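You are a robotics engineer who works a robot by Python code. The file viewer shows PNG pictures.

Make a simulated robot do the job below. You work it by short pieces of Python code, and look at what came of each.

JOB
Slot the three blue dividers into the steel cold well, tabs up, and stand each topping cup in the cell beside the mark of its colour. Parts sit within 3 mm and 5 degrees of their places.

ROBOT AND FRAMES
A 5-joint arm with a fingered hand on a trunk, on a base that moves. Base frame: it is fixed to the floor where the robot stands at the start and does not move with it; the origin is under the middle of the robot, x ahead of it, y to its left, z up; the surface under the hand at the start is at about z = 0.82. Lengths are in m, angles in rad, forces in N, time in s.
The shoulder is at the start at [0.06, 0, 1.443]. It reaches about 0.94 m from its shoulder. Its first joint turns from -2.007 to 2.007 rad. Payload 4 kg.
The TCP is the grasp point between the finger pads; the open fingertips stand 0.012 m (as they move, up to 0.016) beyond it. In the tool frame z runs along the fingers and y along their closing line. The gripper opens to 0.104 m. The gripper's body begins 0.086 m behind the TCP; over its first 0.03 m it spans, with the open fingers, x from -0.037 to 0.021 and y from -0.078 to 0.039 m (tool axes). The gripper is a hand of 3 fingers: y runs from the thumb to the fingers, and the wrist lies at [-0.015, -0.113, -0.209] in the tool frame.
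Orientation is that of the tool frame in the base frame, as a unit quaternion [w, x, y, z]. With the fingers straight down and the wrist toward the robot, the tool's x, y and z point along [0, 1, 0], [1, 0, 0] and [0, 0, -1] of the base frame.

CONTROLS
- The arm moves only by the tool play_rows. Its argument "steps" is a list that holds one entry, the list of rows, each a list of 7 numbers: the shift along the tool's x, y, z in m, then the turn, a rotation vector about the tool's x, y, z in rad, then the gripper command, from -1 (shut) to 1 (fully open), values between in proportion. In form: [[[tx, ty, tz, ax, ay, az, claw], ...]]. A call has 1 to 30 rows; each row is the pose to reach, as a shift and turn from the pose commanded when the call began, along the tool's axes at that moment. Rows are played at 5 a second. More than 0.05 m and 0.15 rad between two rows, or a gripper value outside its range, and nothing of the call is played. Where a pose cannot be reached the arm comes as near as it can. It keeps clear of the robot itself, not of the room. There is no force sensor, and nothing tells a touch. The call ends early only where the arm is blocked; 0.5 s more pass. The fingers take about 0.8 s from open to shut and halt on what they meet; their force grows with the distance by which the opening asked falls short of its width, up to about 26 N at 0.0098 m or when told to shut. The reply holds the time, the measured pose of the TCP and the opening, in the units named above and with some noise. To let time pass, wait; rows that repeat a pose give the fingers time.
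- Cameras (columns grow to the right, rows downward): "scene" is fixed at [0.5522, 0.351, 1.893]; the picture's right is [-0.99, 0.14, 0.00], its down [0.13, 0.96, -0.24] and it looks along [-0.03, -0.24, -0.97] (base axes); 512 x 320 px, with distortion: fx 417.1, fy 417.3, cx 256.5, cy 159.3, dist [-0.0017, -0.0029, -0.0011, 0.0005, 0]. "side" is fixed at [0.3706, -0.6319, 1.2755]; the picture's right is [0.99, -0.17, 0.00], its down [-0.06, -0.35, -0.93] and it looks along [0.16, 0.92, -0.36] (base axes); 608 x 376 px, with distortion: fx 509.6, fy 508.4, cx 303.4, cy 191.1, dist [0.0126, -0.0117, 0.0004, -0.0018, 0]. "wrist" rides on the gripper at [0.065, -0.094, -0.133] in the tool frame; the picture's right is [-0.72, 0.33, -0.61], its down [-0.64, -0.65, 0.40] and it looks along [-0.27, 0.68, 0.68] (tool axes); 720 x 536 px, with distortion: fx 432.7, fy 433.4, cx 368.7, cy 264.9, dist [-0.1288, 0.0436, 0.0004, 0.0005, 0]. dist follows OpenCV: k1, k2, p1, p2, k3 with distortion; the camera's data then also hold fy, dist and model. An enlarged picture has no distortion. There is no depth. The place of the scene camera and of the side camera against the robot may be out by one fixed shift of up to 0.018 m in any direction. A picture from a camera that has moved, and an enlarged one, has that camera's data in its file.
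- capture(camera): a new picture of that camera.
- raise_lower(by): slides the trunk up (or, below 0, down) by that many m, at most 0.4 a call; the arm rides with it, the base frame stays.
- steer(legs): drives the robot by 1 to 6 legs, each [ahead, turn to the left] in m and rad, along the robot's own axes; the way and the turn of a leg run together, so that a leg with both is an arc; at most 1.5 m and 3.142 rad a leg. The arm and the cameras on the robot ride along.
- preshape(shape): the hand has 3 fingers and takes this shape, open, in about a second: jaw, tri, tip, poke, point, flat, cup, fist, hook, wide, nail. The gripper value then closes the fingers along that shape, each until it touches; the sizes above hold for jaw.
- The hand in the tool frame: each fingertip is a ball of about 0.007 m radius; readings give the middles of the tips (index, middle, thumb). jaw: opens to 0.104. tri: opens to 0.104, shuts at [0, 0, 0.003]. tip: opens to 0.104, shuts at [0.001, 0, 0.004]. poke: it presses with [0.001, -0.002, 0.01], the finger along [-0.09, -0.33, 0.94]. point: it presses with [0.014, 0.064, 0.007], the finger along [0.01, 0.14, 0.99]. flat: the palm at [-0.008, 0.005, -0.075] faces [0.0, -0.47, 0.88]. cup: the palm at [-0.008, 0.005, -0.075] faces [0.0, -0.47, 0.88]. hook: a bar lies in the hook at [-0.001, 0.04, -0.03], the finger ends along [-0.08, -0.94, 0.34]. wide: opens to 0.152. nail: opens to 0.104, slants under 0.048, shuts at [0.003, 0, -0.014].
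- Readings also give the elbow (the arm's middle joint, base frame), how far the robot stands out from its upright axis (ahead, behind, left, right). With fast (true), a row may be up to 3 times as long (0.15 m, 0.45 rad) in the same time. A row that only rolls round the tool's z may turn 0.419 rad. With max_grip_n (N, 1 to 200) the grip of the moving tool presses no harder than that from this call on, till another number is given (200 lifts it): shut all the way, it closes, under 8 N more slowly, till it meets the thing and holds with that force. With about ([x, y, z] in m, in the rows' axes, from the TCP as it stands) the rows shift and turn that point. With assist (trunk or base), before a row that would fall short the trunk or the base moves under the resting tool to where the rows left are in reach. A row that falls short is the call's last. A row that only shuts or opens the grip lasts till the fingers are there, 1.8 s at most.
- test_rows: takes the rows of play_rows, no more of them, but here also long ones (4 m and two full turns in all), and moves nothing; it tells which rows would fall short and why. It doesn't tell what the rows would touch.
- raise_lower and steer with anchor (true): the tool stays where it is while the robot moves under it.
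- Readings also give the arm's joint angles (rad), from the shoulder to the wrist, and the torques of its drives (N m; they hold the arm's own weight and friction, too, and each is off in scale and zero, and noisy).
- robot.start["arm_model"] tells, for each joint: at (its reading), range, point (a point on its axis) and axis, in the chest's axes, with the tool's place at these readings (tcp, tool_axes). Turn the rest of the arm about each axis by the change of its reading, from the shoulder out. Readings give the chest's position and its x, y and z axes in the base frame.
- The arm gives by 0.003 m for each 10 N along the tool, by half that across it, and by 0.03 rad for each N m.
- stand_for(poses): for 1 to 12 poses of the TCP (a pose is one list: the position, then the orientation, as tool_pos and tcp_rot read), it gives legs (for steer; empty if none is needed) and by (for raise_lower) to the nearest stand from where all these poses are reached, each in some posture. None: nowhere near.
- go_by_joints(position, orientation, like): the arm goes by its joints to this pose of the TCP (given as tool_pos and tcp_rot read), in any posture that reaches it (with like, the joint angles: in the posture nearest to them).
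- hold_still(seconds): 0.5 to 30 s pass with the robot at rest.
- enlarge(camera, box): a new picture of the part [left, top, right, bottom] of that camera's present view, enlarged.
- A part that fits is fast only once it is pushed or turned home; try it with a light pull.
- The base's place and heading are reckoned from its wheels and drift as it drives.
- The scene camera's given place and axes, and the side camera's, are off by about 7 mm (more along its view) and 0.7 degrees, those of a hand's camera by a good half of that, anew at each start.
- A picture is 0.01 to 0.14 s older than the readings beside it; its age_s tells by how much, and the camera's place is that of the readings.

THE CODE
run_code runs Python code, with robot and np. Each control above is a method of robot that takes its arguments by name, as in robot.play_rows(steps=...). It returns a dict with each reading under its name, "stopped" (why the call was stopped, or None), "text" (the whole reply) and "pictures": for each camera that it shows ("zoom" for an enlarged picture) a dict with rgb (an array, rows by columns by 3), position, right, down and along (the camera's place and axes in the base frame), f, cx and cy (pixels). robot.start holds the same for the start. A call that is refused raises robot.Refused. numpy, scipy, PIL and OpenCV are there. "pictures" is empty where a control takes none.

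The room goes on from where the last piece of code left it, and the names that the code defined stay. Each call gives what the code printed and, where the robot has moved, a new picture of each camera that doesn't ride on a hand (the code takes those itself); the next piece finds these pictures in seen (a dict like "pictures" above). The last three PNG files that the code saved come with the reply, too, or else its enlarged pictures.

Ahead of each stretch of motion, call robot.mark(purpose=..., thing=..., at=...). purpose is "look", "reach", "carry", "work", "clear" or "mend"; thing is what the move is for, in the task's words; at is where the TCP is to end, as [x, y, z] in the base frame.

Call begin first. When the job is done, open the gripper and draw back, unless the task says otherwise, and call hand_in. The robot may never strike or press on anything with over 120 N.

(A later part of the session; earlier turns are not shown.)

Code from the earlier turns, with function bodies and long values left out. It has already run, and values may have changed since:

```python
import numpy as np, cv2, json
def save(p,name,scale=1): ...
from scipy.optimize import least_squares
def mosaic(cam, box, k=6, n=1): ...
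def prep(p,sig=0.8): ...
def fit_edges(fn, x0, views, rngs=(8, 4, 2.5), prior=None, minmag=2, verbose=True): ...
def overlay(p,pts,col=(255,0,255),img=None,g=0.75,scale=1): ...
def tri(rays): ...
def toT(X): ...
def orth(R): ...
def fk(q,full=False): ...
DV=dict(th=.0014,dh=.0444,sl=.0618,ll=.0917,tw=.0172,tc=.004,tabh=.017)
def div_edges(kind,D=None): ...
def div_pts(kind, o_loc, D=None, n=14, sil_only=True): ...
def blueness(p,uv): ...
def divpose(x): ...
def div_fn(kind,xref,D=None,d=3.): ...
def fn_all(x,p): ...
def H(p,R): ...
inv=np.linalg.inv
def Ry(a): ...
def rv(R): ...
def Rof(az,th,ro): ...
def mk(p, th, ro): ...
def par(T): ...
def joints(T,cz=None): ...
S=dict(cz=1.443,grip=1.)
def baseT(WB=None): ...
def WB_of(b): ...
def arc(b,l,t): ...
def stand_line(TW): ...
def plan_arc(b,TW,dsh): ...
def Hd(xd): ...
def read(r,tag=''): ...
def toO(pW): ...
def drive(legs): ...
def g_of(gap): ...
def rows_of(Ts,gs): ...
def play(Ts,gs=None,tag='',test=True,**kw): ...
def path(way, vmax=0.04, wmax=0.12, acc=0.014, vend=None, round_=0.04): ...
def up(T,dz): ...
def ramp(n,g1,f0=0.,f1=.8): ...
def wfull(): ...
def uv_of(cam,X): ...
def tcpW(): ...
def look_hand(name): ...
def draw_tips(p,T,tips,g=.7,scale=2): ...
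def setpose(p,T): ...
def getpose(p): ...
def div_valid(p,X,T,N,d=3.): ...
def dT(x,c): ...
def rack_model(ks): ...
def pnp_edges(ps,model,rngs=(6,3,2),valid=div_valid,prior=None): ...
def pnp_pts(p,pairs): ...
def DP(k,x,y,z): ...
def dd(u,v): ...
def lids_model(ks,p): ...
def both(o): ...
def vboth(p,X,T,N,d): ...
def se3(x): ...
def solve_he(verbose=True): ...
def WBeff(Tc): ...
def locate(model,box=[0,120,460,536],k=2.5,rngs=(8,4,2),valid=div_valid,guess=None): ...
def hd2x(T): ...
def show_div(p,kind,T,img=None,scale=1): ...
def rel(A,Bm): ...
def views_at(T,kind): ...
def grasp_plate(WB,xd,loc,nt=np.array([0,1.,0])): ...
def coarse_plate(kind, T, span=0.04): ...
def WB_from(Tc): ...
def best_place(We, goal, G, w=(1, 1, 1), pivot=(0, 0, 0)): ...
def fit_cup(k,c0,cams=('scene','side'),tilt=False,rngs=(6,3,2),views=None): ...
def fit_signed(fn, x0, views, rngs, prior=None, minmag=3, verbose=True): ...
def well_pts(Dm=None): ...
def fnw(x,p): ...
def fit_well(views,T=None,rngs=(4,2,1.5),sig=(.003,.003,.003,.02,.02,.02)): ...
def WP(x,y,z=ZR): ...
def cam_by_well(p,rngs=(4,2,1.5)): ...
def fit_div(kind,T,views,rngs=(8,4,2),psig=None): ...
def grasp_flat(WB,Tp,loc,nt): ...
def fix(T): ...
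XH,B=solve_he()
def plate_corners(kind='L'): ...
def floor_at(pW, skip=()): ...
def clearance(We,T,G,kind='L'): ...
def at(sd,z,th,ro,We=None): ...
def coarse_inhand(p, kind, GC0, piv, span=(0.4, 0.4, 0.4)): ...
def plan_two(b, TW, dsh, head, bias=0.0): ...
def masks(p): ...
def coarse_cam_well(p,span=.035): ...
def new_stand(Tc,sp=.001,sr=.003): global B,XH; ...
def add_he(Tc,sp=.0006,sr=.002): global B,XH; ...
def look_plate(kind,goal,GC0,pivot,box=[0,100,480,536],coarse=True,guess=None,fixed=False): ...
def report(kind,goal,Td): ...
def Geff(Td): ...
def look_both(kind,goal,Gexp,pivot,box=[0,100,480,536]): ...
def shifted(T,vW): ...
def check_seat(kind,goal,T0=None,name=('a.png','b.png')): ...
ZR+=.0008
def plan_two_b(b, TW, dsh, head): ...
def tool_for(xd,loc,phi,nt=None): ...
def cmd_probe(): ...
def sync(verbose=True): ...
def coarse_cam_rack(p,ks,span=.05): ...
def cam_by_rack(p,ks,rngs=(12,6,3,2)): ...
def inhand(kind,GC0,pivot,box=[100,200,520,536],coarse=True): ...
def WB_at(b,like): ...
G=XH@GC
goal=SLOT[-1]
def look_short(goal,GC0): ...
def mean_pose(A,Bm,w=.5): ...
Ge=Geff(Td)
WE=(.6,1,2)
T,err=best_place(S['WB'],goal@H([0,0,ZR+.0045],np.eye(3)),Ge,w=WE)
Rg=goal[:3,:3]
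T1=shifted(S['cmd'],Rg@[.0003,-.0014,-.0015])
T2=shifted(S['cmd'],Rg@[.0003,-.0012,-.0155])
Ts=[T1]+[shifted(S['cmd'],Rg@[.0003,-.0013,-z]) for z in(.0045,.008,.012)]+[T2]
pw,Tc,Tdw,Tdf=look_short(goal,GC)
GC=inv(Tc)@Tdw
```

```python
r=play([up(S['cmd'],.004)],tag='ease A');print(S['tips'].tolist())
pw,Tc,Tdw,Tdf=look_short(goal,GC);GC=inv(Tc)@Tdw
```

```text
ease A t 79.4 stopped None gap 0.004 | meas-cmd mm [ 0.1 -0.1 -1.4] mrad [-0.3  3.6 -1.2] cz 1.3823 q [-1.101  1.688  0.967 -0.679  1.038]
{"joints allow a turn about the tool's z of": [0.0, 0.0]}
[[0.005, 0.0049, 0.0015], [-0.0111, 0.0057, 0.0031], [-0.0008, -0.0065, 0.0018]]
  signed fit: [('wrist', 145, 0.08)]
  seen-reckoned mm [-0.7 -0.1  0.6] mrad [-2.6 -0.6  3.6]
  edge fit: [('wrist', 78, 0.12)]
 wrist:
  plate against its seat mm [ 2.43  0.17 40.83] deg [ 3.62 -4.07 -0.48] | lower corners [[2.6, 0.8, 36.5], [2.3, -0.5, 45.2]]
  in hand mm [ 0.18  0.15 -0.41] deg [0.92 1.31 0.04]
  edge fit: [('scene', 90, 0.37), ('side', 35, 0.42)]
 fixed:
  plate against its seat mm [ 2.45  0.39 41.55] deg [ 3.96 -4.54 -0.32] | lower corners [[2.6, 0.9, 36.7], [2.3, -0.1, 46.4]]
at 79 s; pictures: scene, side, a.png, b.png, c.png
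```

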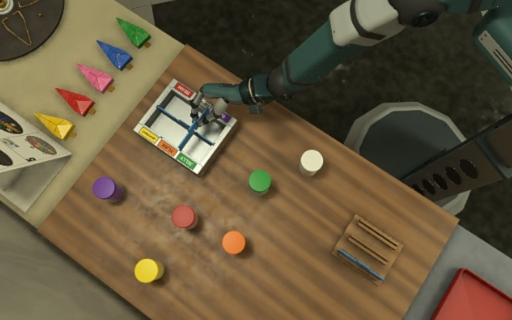

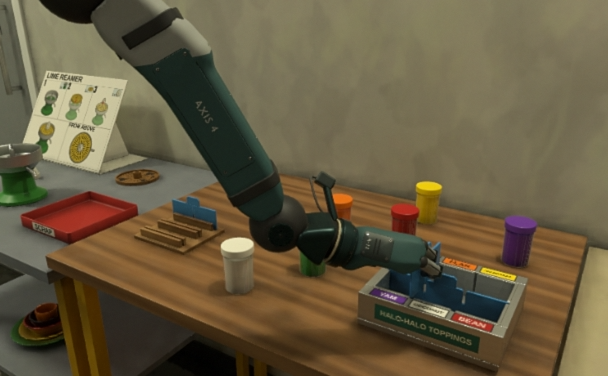

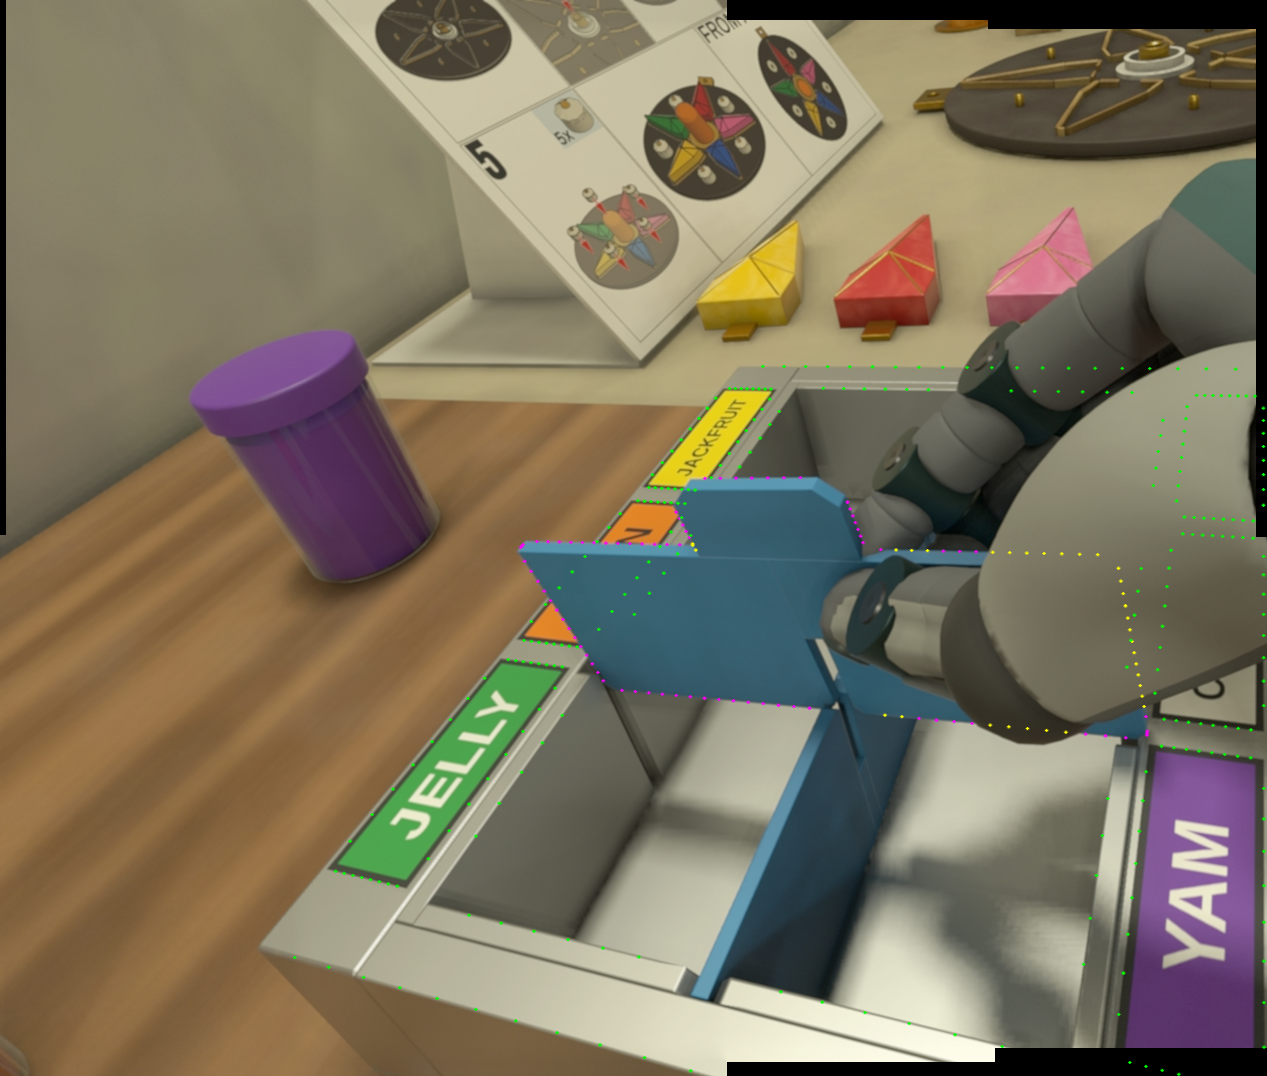

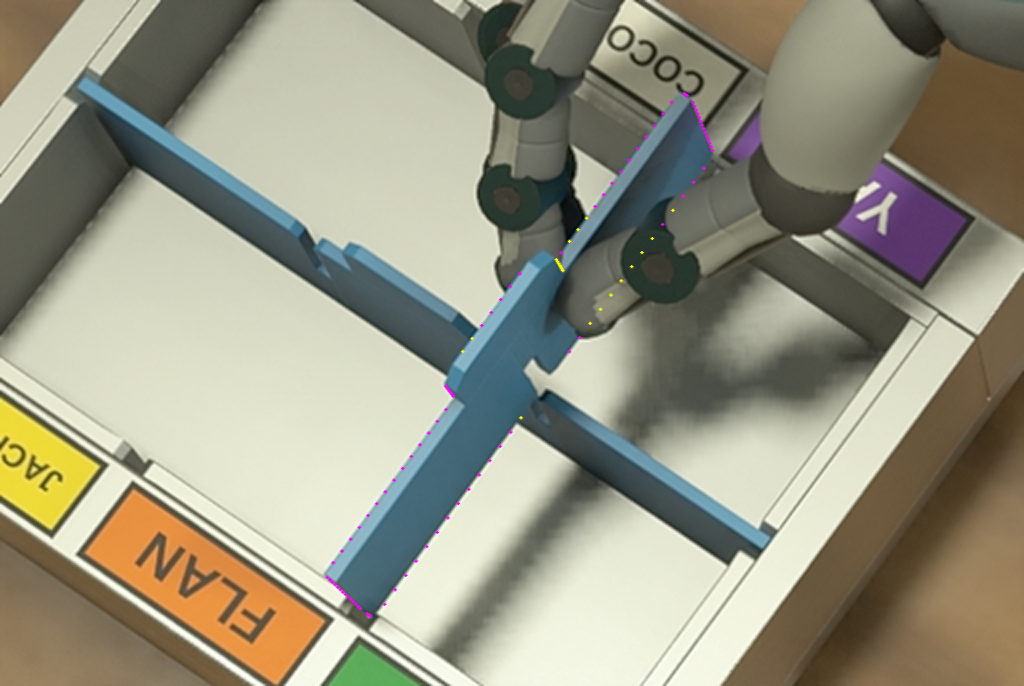

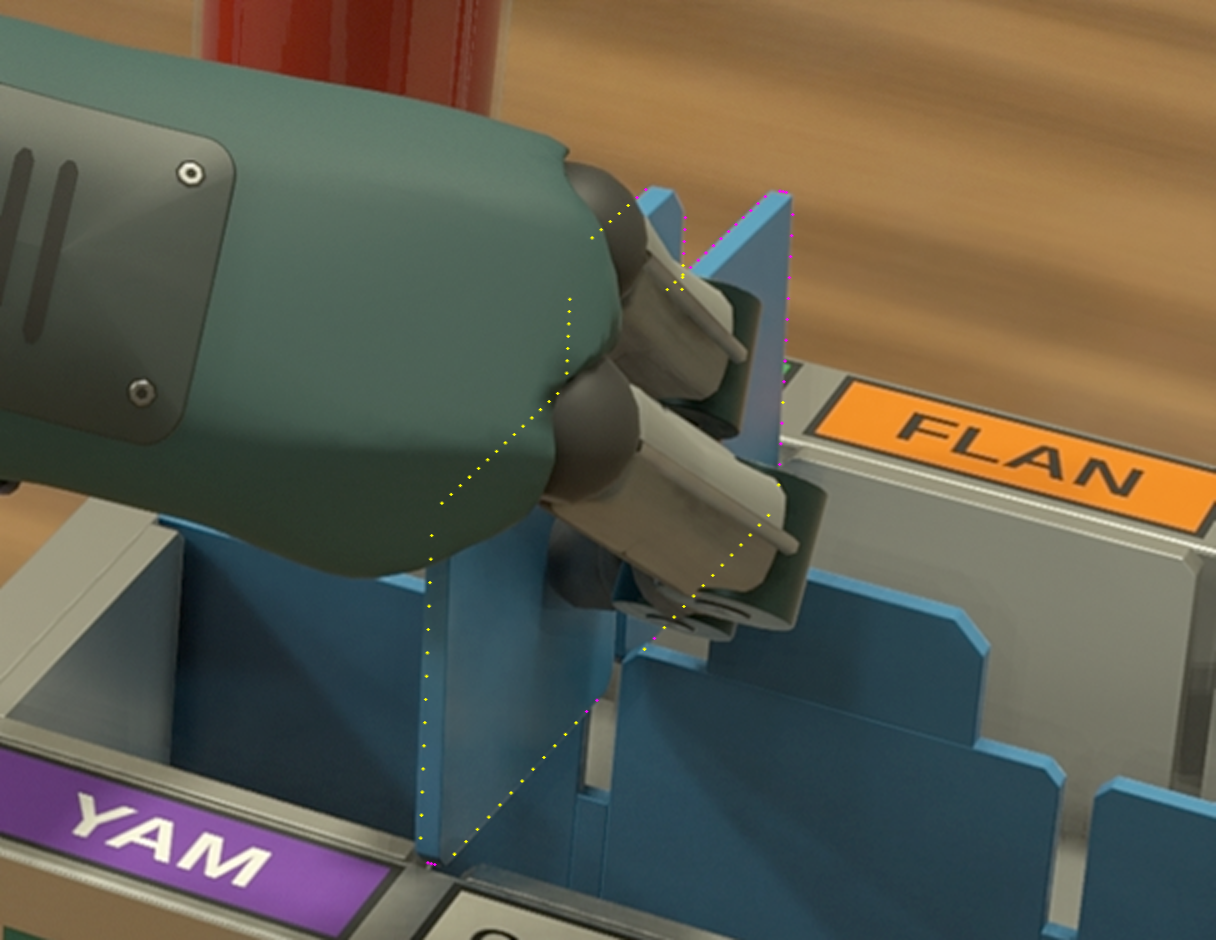

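```python
Td=mean_pose(Tdw,Tdf);Ge=Geff(Td);E0=inv(goal)@Td;L=DV['sl']
def tip_pose(Ge,E0,dx,dtilt,dy_near,dz=0.,dlean=0.):
    # hand pose: the far edge's rim point shifted by dx, dz; the plate tipped by dtilt; the near corner steered in y
    far=np.array([-L,0,.008,1]);near=np.array([L,0,0,1]);f0=(E0@far)[:3];n0=(E0@near)[:3];r0=rv(E0[:3,:3]);az,th,ro=par(S['cmd'])
    def f(v):
        E=inv(goal)@S['WB']@mk(v[:3],v[3],v[4])@Ge;df=(E@far)[:3]-f0;dn=(E@near)[:3]-n0;dr=rv(E[:3,:3])-r0
        return [(df[0]-dx)*1e3,(df[2]-dz)*1e3,(dn[1]+.29*df[1]-dy_near)*1e3,(dr[1]-dtilt)*100,(dr[0]-dlean)*100]
    v=least_squares(f,np.r_[S['cmd'][:3,3],th,ro]).x;T=mk(v[:3],v[3],v[4]);report('S',goal,S['WB']@T@Ge);return T
Ts=[tip_pose(Ge,E0,-.0024,np.radians(a),-.0002,dz) for a,dz in((0,0),(1.1,-.0005),(2.2,-.001))]
robot.mark(purpose='carry',thing='first short blue divider',at=toO((goal@inv(G))[:3,3]))
r=play(Ts,tag='tip A');print(S['tips'].tolist())
pw,Tc,Tdw,Tdf=look_short(goal,GC);GC=inv(Tc)@Tdw
```

```text
plate against its seat mm [4.00e-02 3.00e-02 4.12e+01] deg [ 3.79 -4.31 -0.25] | lower corners [[0.2, 0.5, 36.6], [-0.1, -0.4, 45.8]]
  plate against its seat mm [-3.000e-02  2.700e-01  3.949e+01] deg [ 3.79 -3.21 -0.69] | lower corners [[0.1, 1.1, 36.1], [-0.1, -0.6, 42.9]]
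  plate against its seat mm [-0.14  0.5  37.78] deg [ 3.79 -2.11 -1.12] | lower corners [[-0.1, 1.8, 35.6], [-0.2, -0.8, 40.0]]
tip A t 80.5 stopped None gap 0.0036 | meas-cmd mm [-0.  -1.6  0.9] mrad [-2.7  2.   1.5] cz 1.3824 q [-1.103  1.717  0.937 -0.702  1.07 ]
{"joints allow a turn about the tool's z of": [0.0, 0.0]}
[[0.0041, 0.0046, 0.0021], [-0.0125, 0.0065, 0.0037], [-0.0008, -0.0054, 0.0015]]
  signed fit: [('wrist', 142, 0.09)]
  seen-reckoned mm [-0.4  1.3 -0.2] mrad [0.9 0.6 1.3]
  edge fit: [('wrist', 74, 0.11)]
 wrist:
  plate against its seat mm [-0.62  0.58 39.2 ] deg [ 5.57 -0.79 -0.01] | lower corners [[-0.6, 0.6, 38.3], [-0.6, 0.5, 40.1]]
  in hand mm [ 0.36 -0.33 -0.27] deg [1.99 1.1  1.1 ]
  edge fit: [('scene', 87, 0.24), ('side', 45, 0.51)]
 fixed:
  plate against its seat mm [-0.87  0.95 39.58] deg [ 5.72 -1.04  0.18] | lower corners [[-0.9, 0.8, 38.5], [-0.9, 1.1, 40.7]]
at 81 s; pictures: scene, side, a.png, b.png, c.png
```

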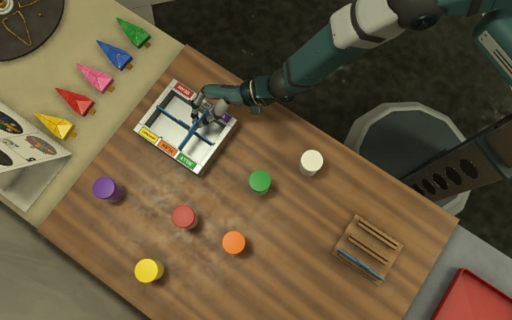

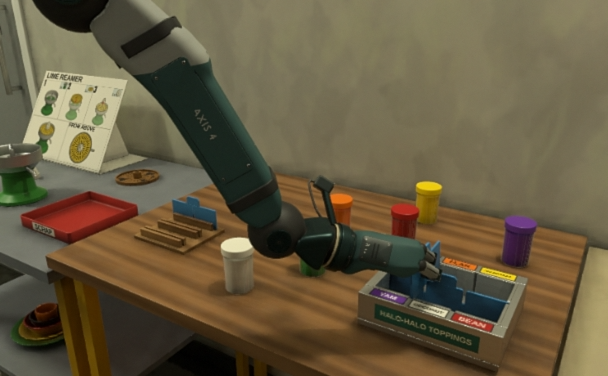

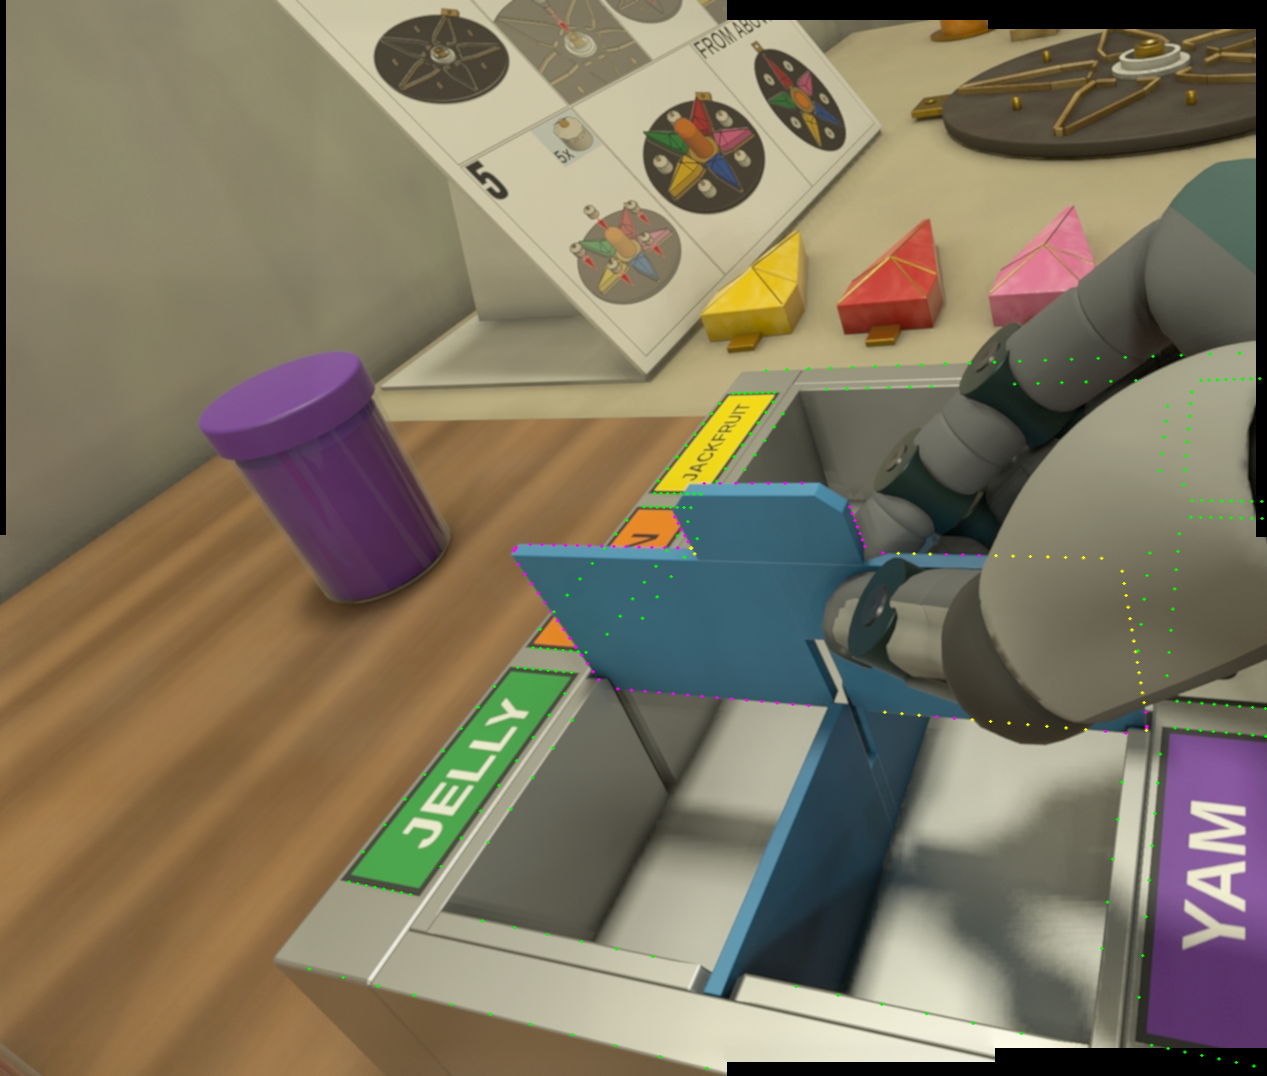

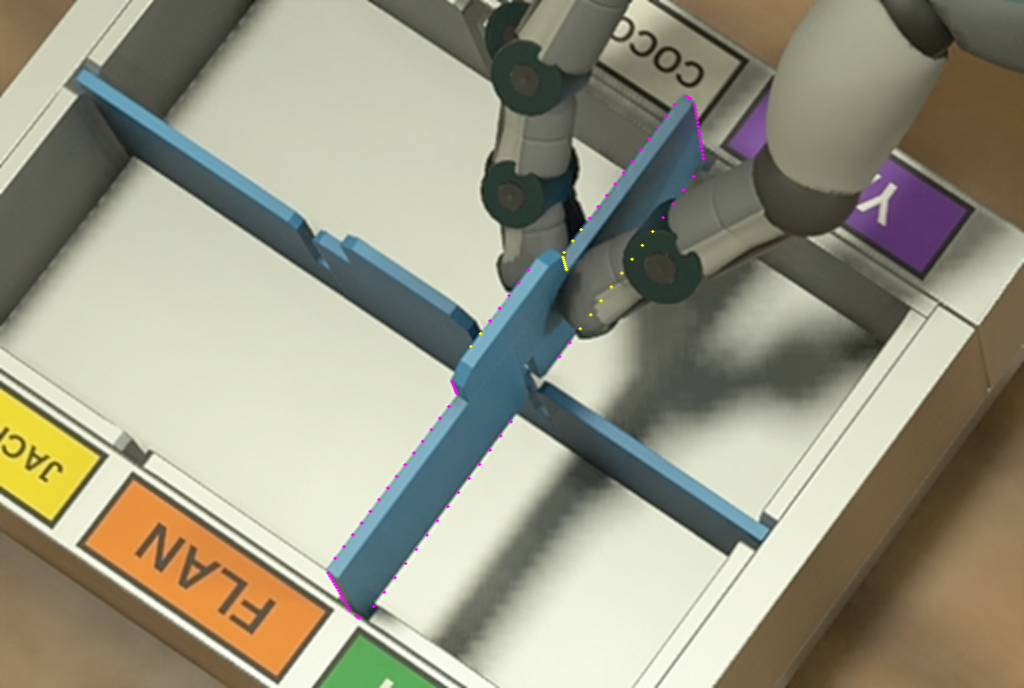

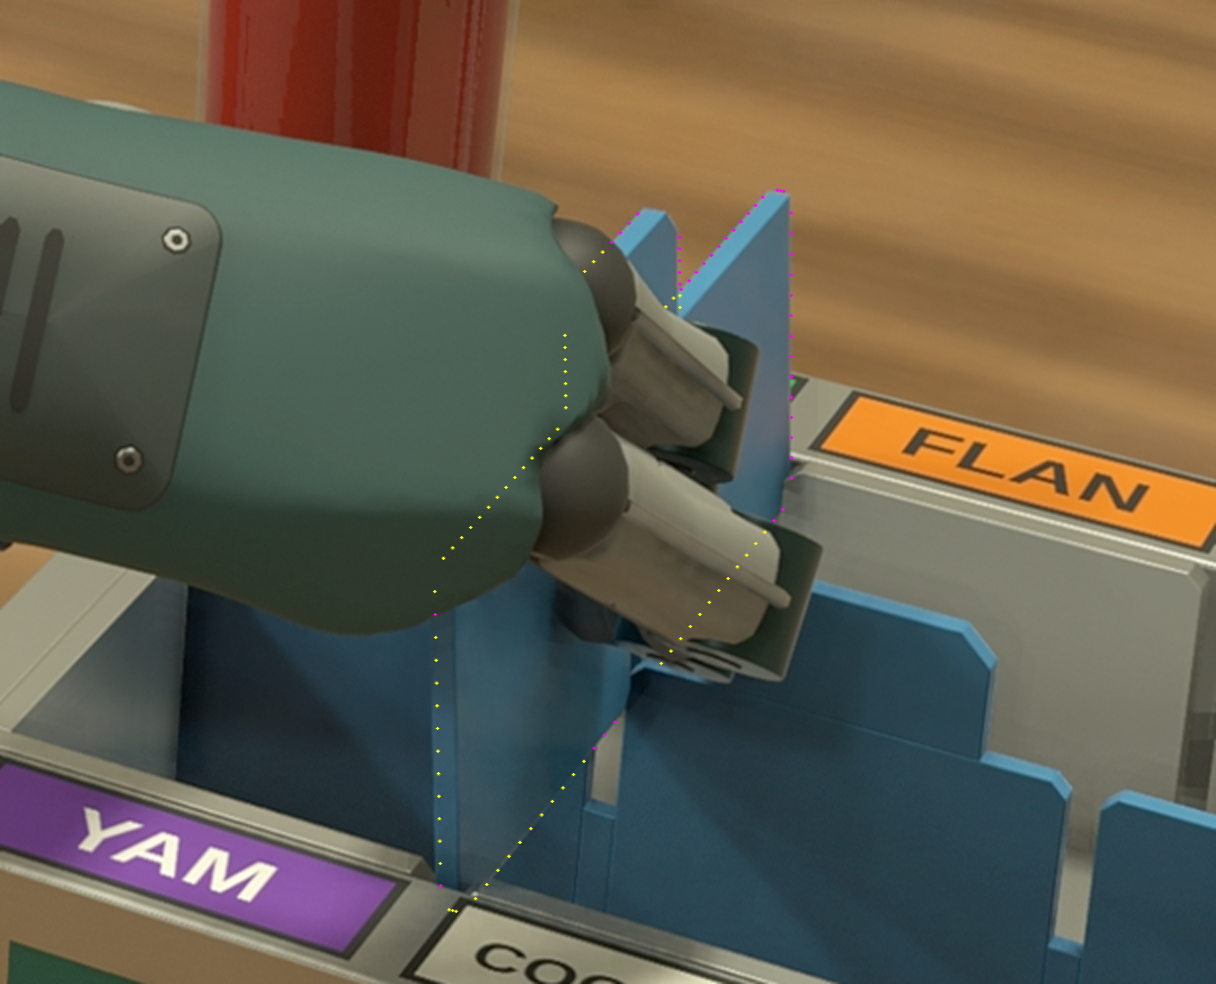

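```python
import inspect
pw,Tc,Tdw,Tdf=look_short(goal,GC)
print(DV)
```

```text
signed fit: [('wrist', 142, 0.09)]
  seen-reckoned mm [-0.4  1.3 -0.2] mrad [0.9 0.6 1.3]
  edge fit: [('wrist', 72, 0.13)]
 wrist:
  plate against its seat mm [-0.68  0.62 39.14] deg [ 5.54 -0.78  0.  ] | lower corners [[-0.7, 0.7, 38.3], [-0.7, 0.6, 40.0]]
  in hand mm [-0.05  0.05 -0.06] deg [-0.02  0.02  0.01]
  edge fit: [('scene', 88, 0.26), ('side', 45, 0.48)]
 fixed:
  plate against its seat mm [-0.77  0.94 39.54] deg [ 5.73 -1.    0.18] | lower corners [[-0.8, 0.8, 38.5], [-0.8, 1.1, 40.6]]
{'th': 0.00145, 'dh': 0.045, 'sl': 0.06175, 'll': 0.0917, 'tw': 0.017, 'tc': 0.004, 'tabh': 0.017}
at 81 s; pictures: a.png, b.png, c.png
```

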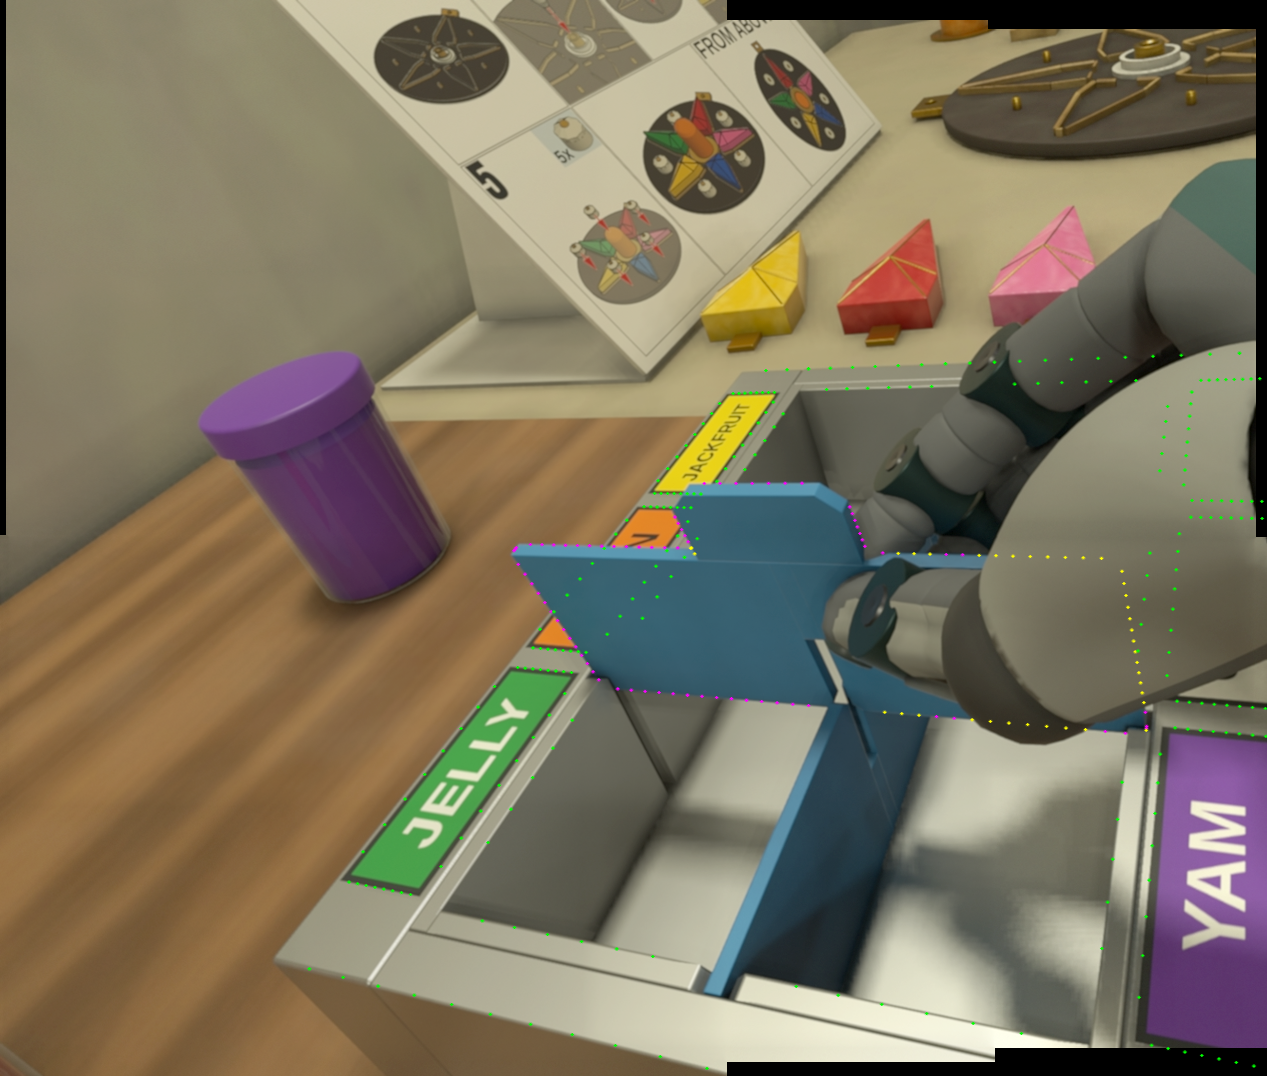

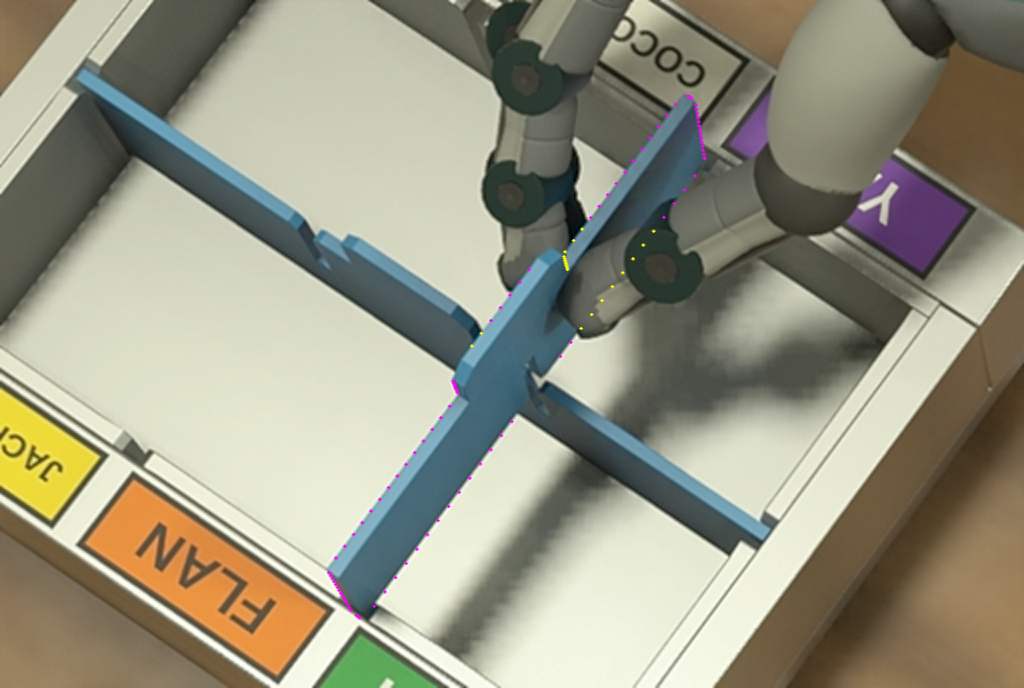

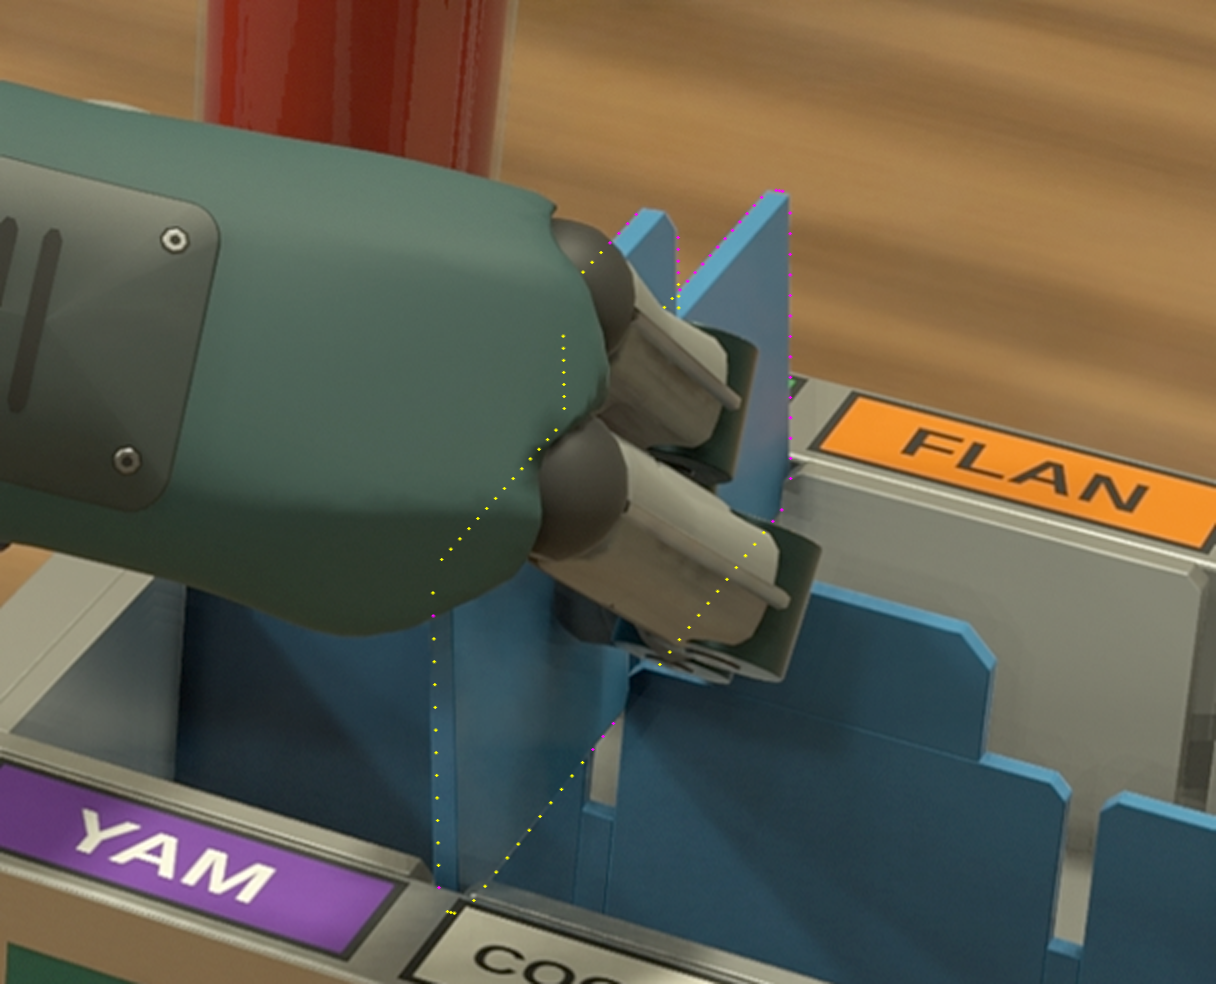

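```python
Rg=goal[:3,:3]
T0=S['cmd'].copy()
Ts=[shifted(T0,Rg@np.array(v)*1e-3) for v in [(.5,.7,-1.5),(.6,1.3,-4.5),(.6,1.7,-7)]]
robot.mark(purpose='carry',thing='short blue divider',at=toO((S['WB']@Ts[-1])[:3,3]))
play(Ts,-1,'A deeper')
pw,Tc,Tdw,Tdf=look_short(goal,inv(Tc)@Tdw)
```

```text
A deeper t 81.5 stopped None gap 0.0011 | meas-cmd mm [ 0.3 -1.7  0.6] mrad [-3.1  6.7 -1.1] cz 1.3824 q [-1.1    1.745  0.897 -0.689  1.07 ]
{"joints allow a turn about the tool's z of": [0.0, 0.0]}
  signed fit: [('wrist', 154, 0.1)]
  seen-reckoned mm [-0.4  1.5  0.4] mrad [-1.6 -3.5  3.6]
  edge fit: [('wrist', 68, 0.1)]
 wrist:
  plate against its seat mm [-0.8   0.88 31.95] deg [ 4.14 -1.02  0.07] | lower corners [[-0.8, 0.8, 30.8], [-0.8, 0.9, 33.1]]
  in hand mm [-0.98 -0.74 -0.17] deg [-1.38 -0.17  0.22]
  edge fit: [('scene', 85, 0.18), ('side', 35, 0.32)]
 fixed:
  plate against its seat mm [-0.68  1.04 32.78] deg [ 4.45 -1.31  0.11] | lower corners [[-0.7, 1.0, 31.4], [-0.7, 1.1, 34.2]]
at 82 s; pictures: scene, side, a.png, b.png, c.png
```

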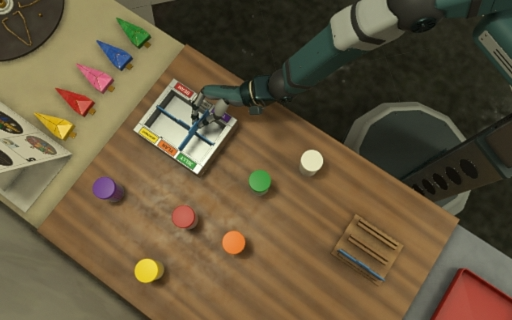

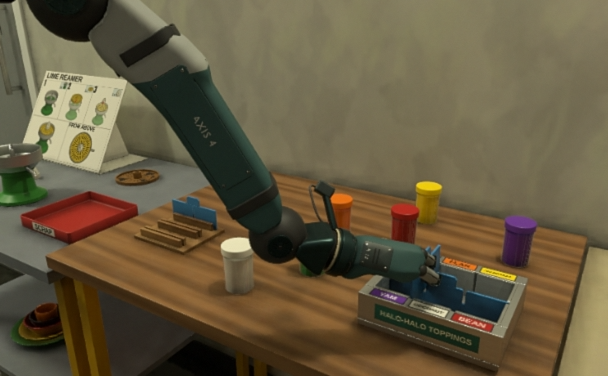

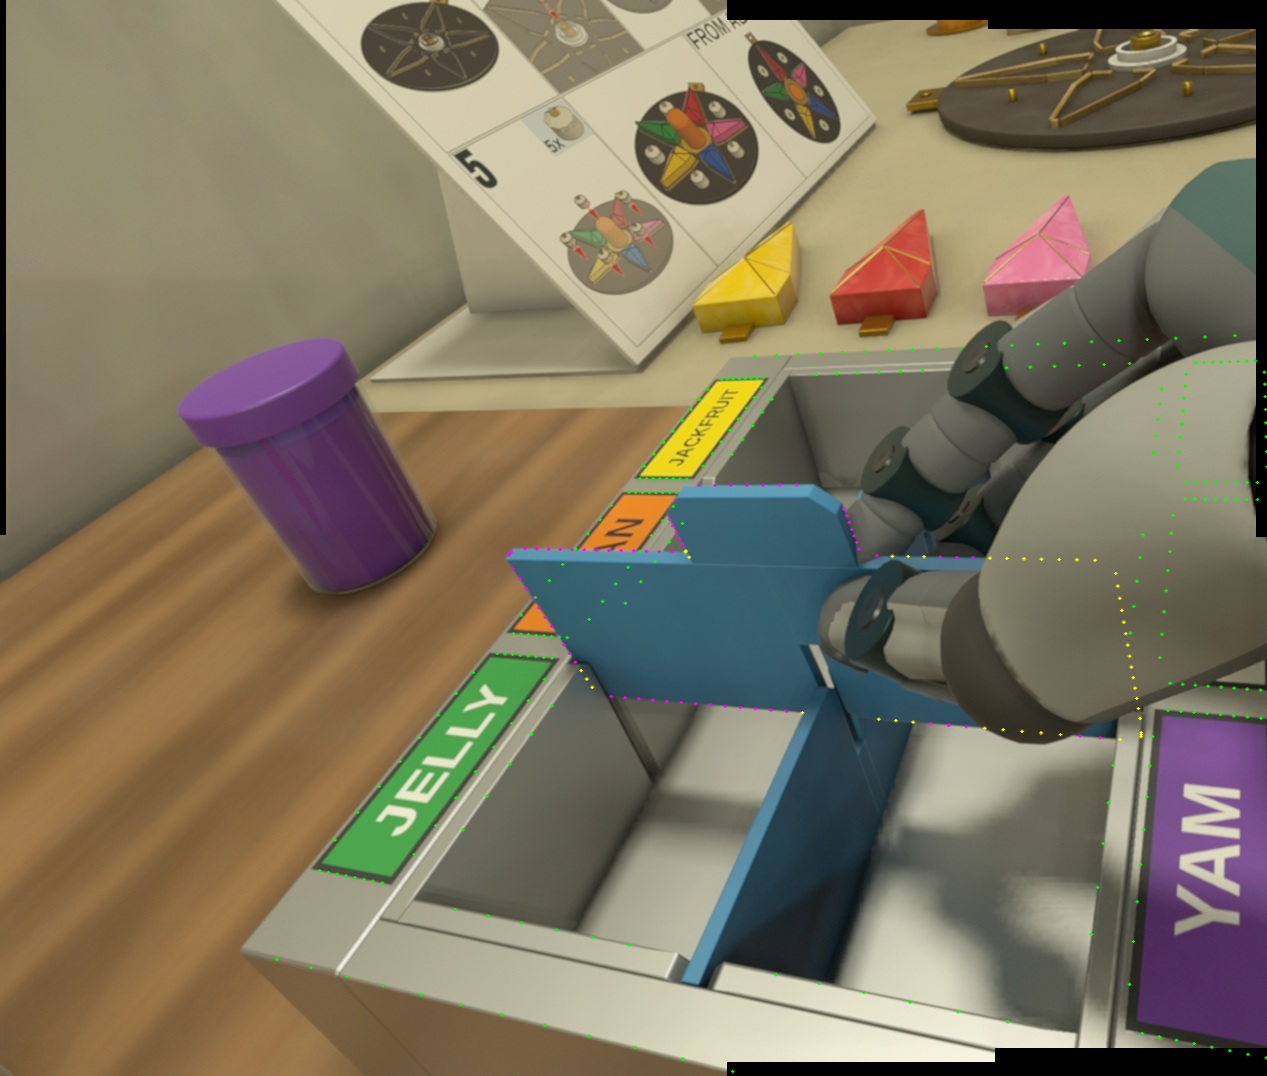

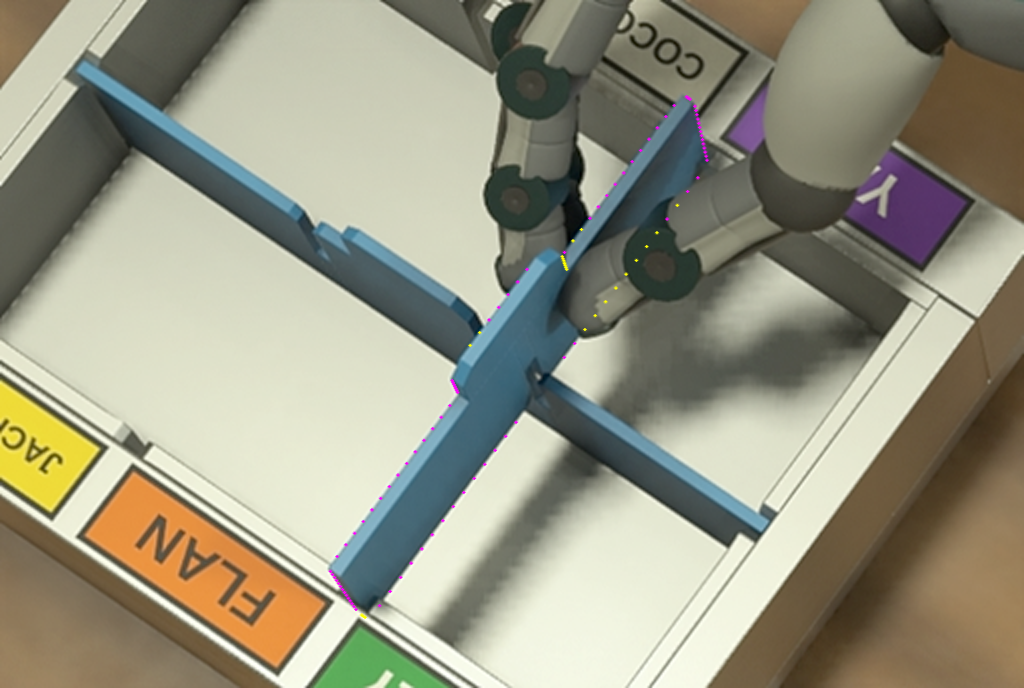

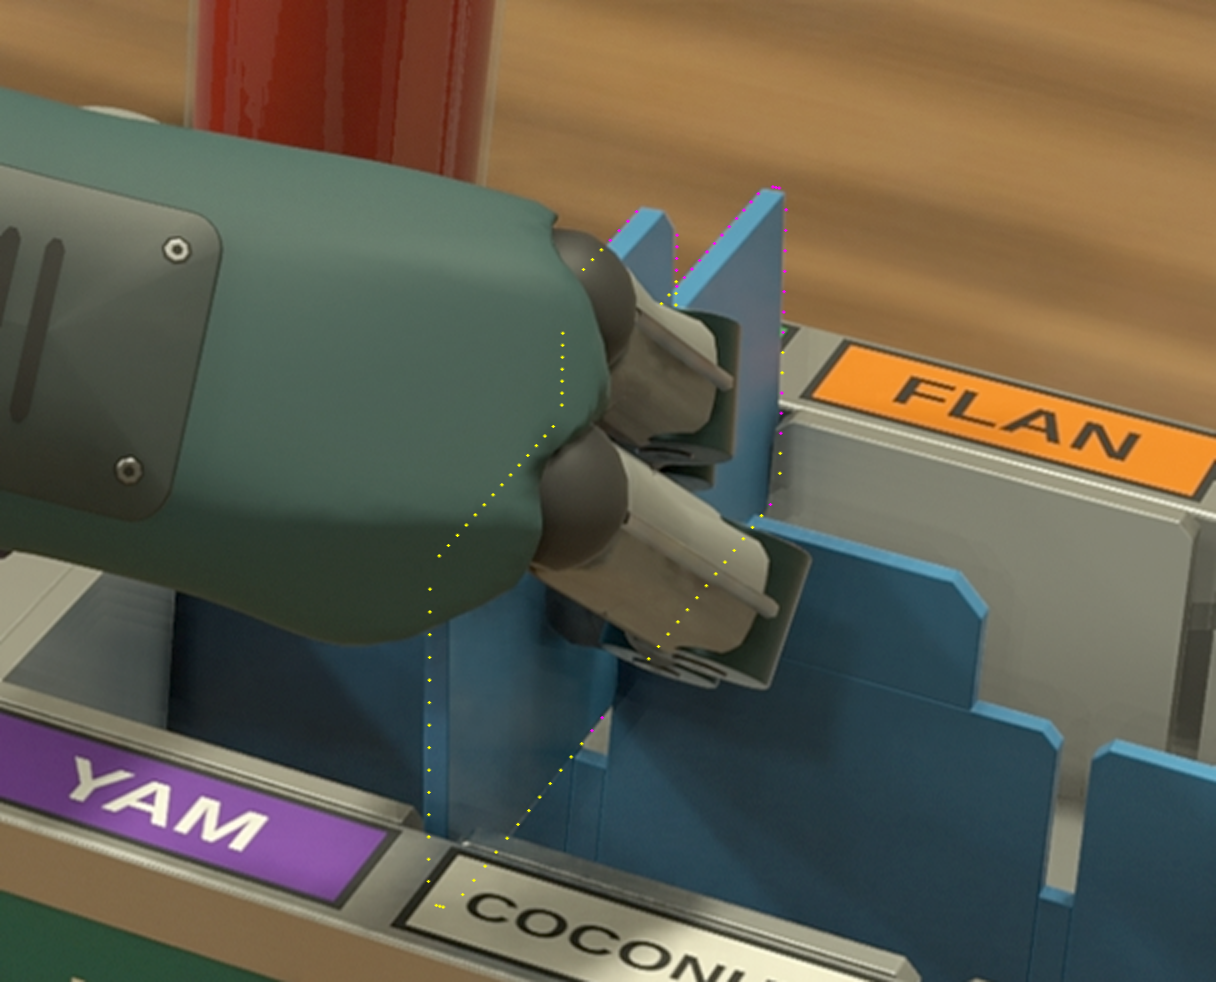

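```python
robot.mark(purpose='clear',thing='short blue divider',at=toO(tcpW()[:3,3]))
play([S['cmd']],g_of(.028),'A release')
TdA,sc,si=check_seat('S',goal)
```

```text
A release t 82.8 stopped None gap 0.0301 | meas-cmd mm [ 0.2 -1.3  0.1] mrad [-3.5  1.3  0.4] cz 1.3824 q [-1.101  1.747  0.895 -0.691  1.07 ]
{"joints allow a turn about the tool's z of": [0.0, 0.0]}
  edge fit: [('scene', 43, 0.06), ('side', 2, 0.14)]
  plate against its seat mm [ 2.09 -1.69 -2.73] deg [-3.4  -1.63 -0.47] | lower corners [[2.1, -1.2, -4.5], [2.1, -2.1, -1.0]]
at 83 s; pictures: scene, side, a.png, b.png
```

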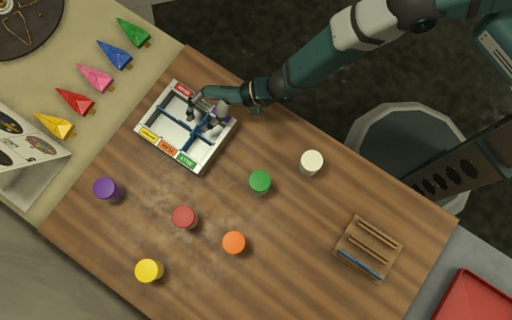

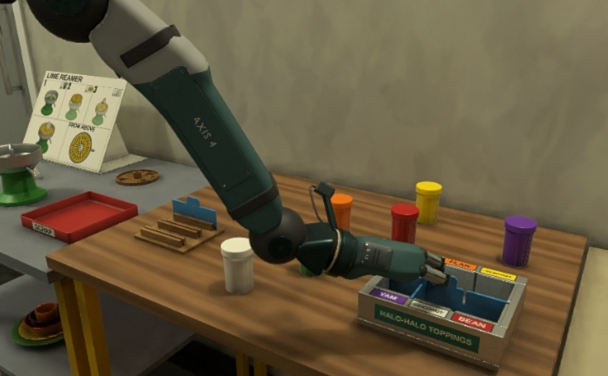

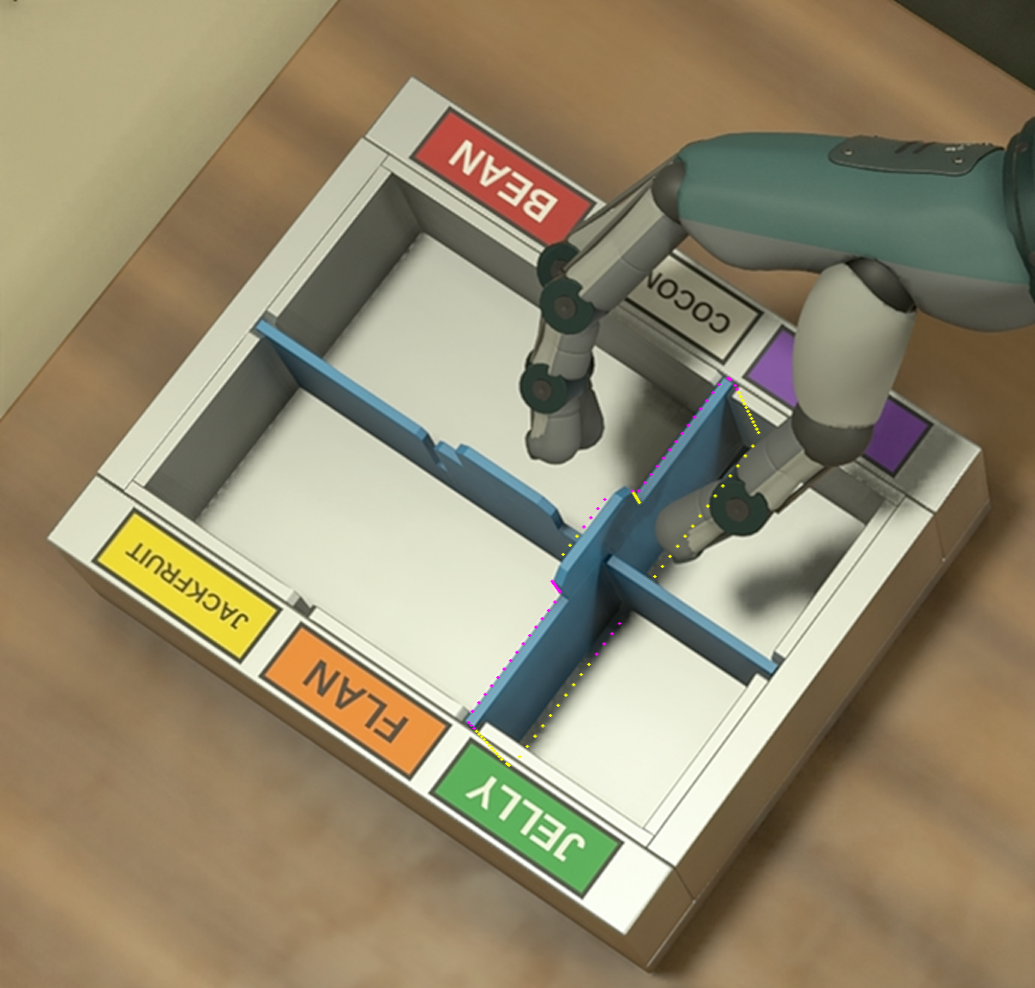

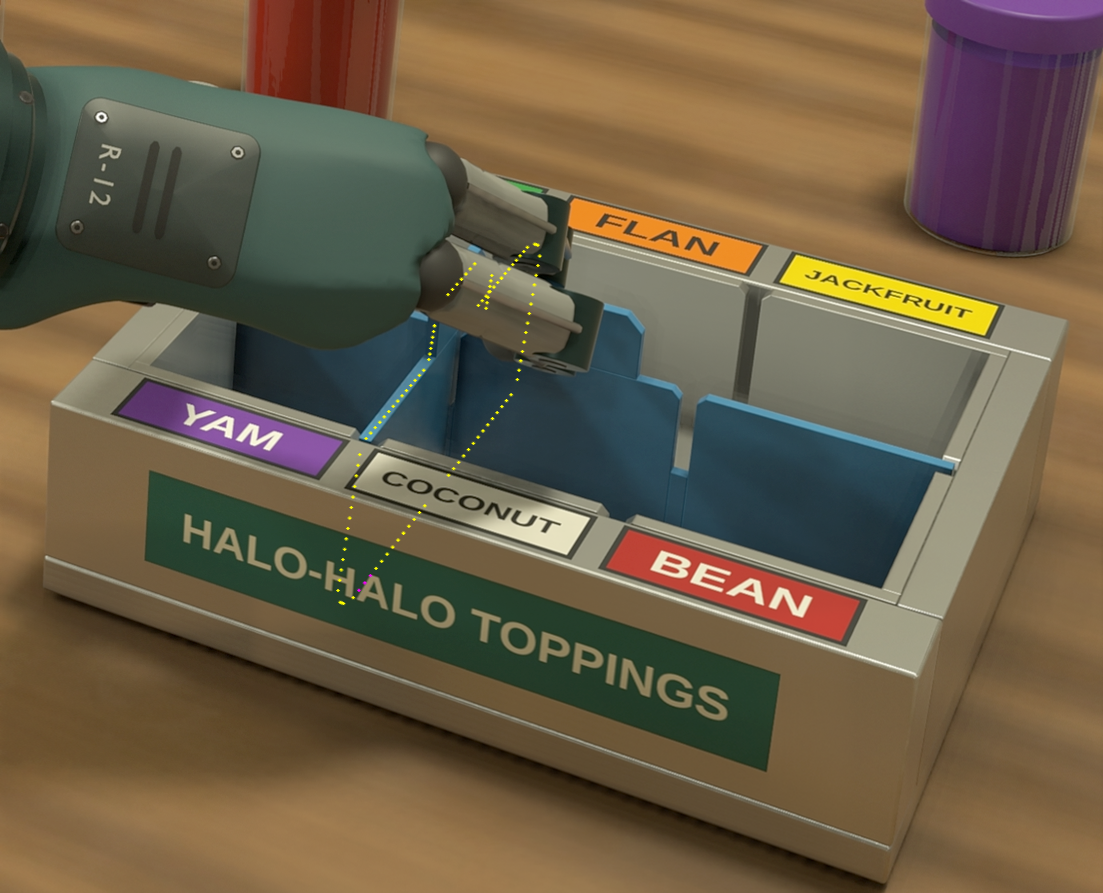

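```python
pw=mosaic('wrist',[0,100,520,536],k=2.5);setpose(pw,S['WB']@S['meas']@XH)
Tc=cam_by_well(pw,rngs=(12,6,3,1.5))
Tdw=fit_div('S',goal,[pw,sc],rngs=(8,4,2),psig=np.array([.001,.001,.002,.02,.02,.02]));report('S',goal,Tdw)
save({'rgb':show_div(pw,'S',Tdw)},'a.png')
```

```text
signed fit: [('wrist', 160, 0.1)]
  seen-reckoned mm [-0.4  1.5  0.2] mrad [ 0.5 -0.6  2.5]
  edge fit: [('wrist', 30, 0.14), ('scene', 55, 0.16)]
  plate against its seat mm [-0.66  0.15 -0.57] deg [-0.02  0.35  0.21] | lower corners [[-0.7, -0.1, -0.2], [-0.7, 0.4, -0.9]]
at 83 s; pictures: a.png
```

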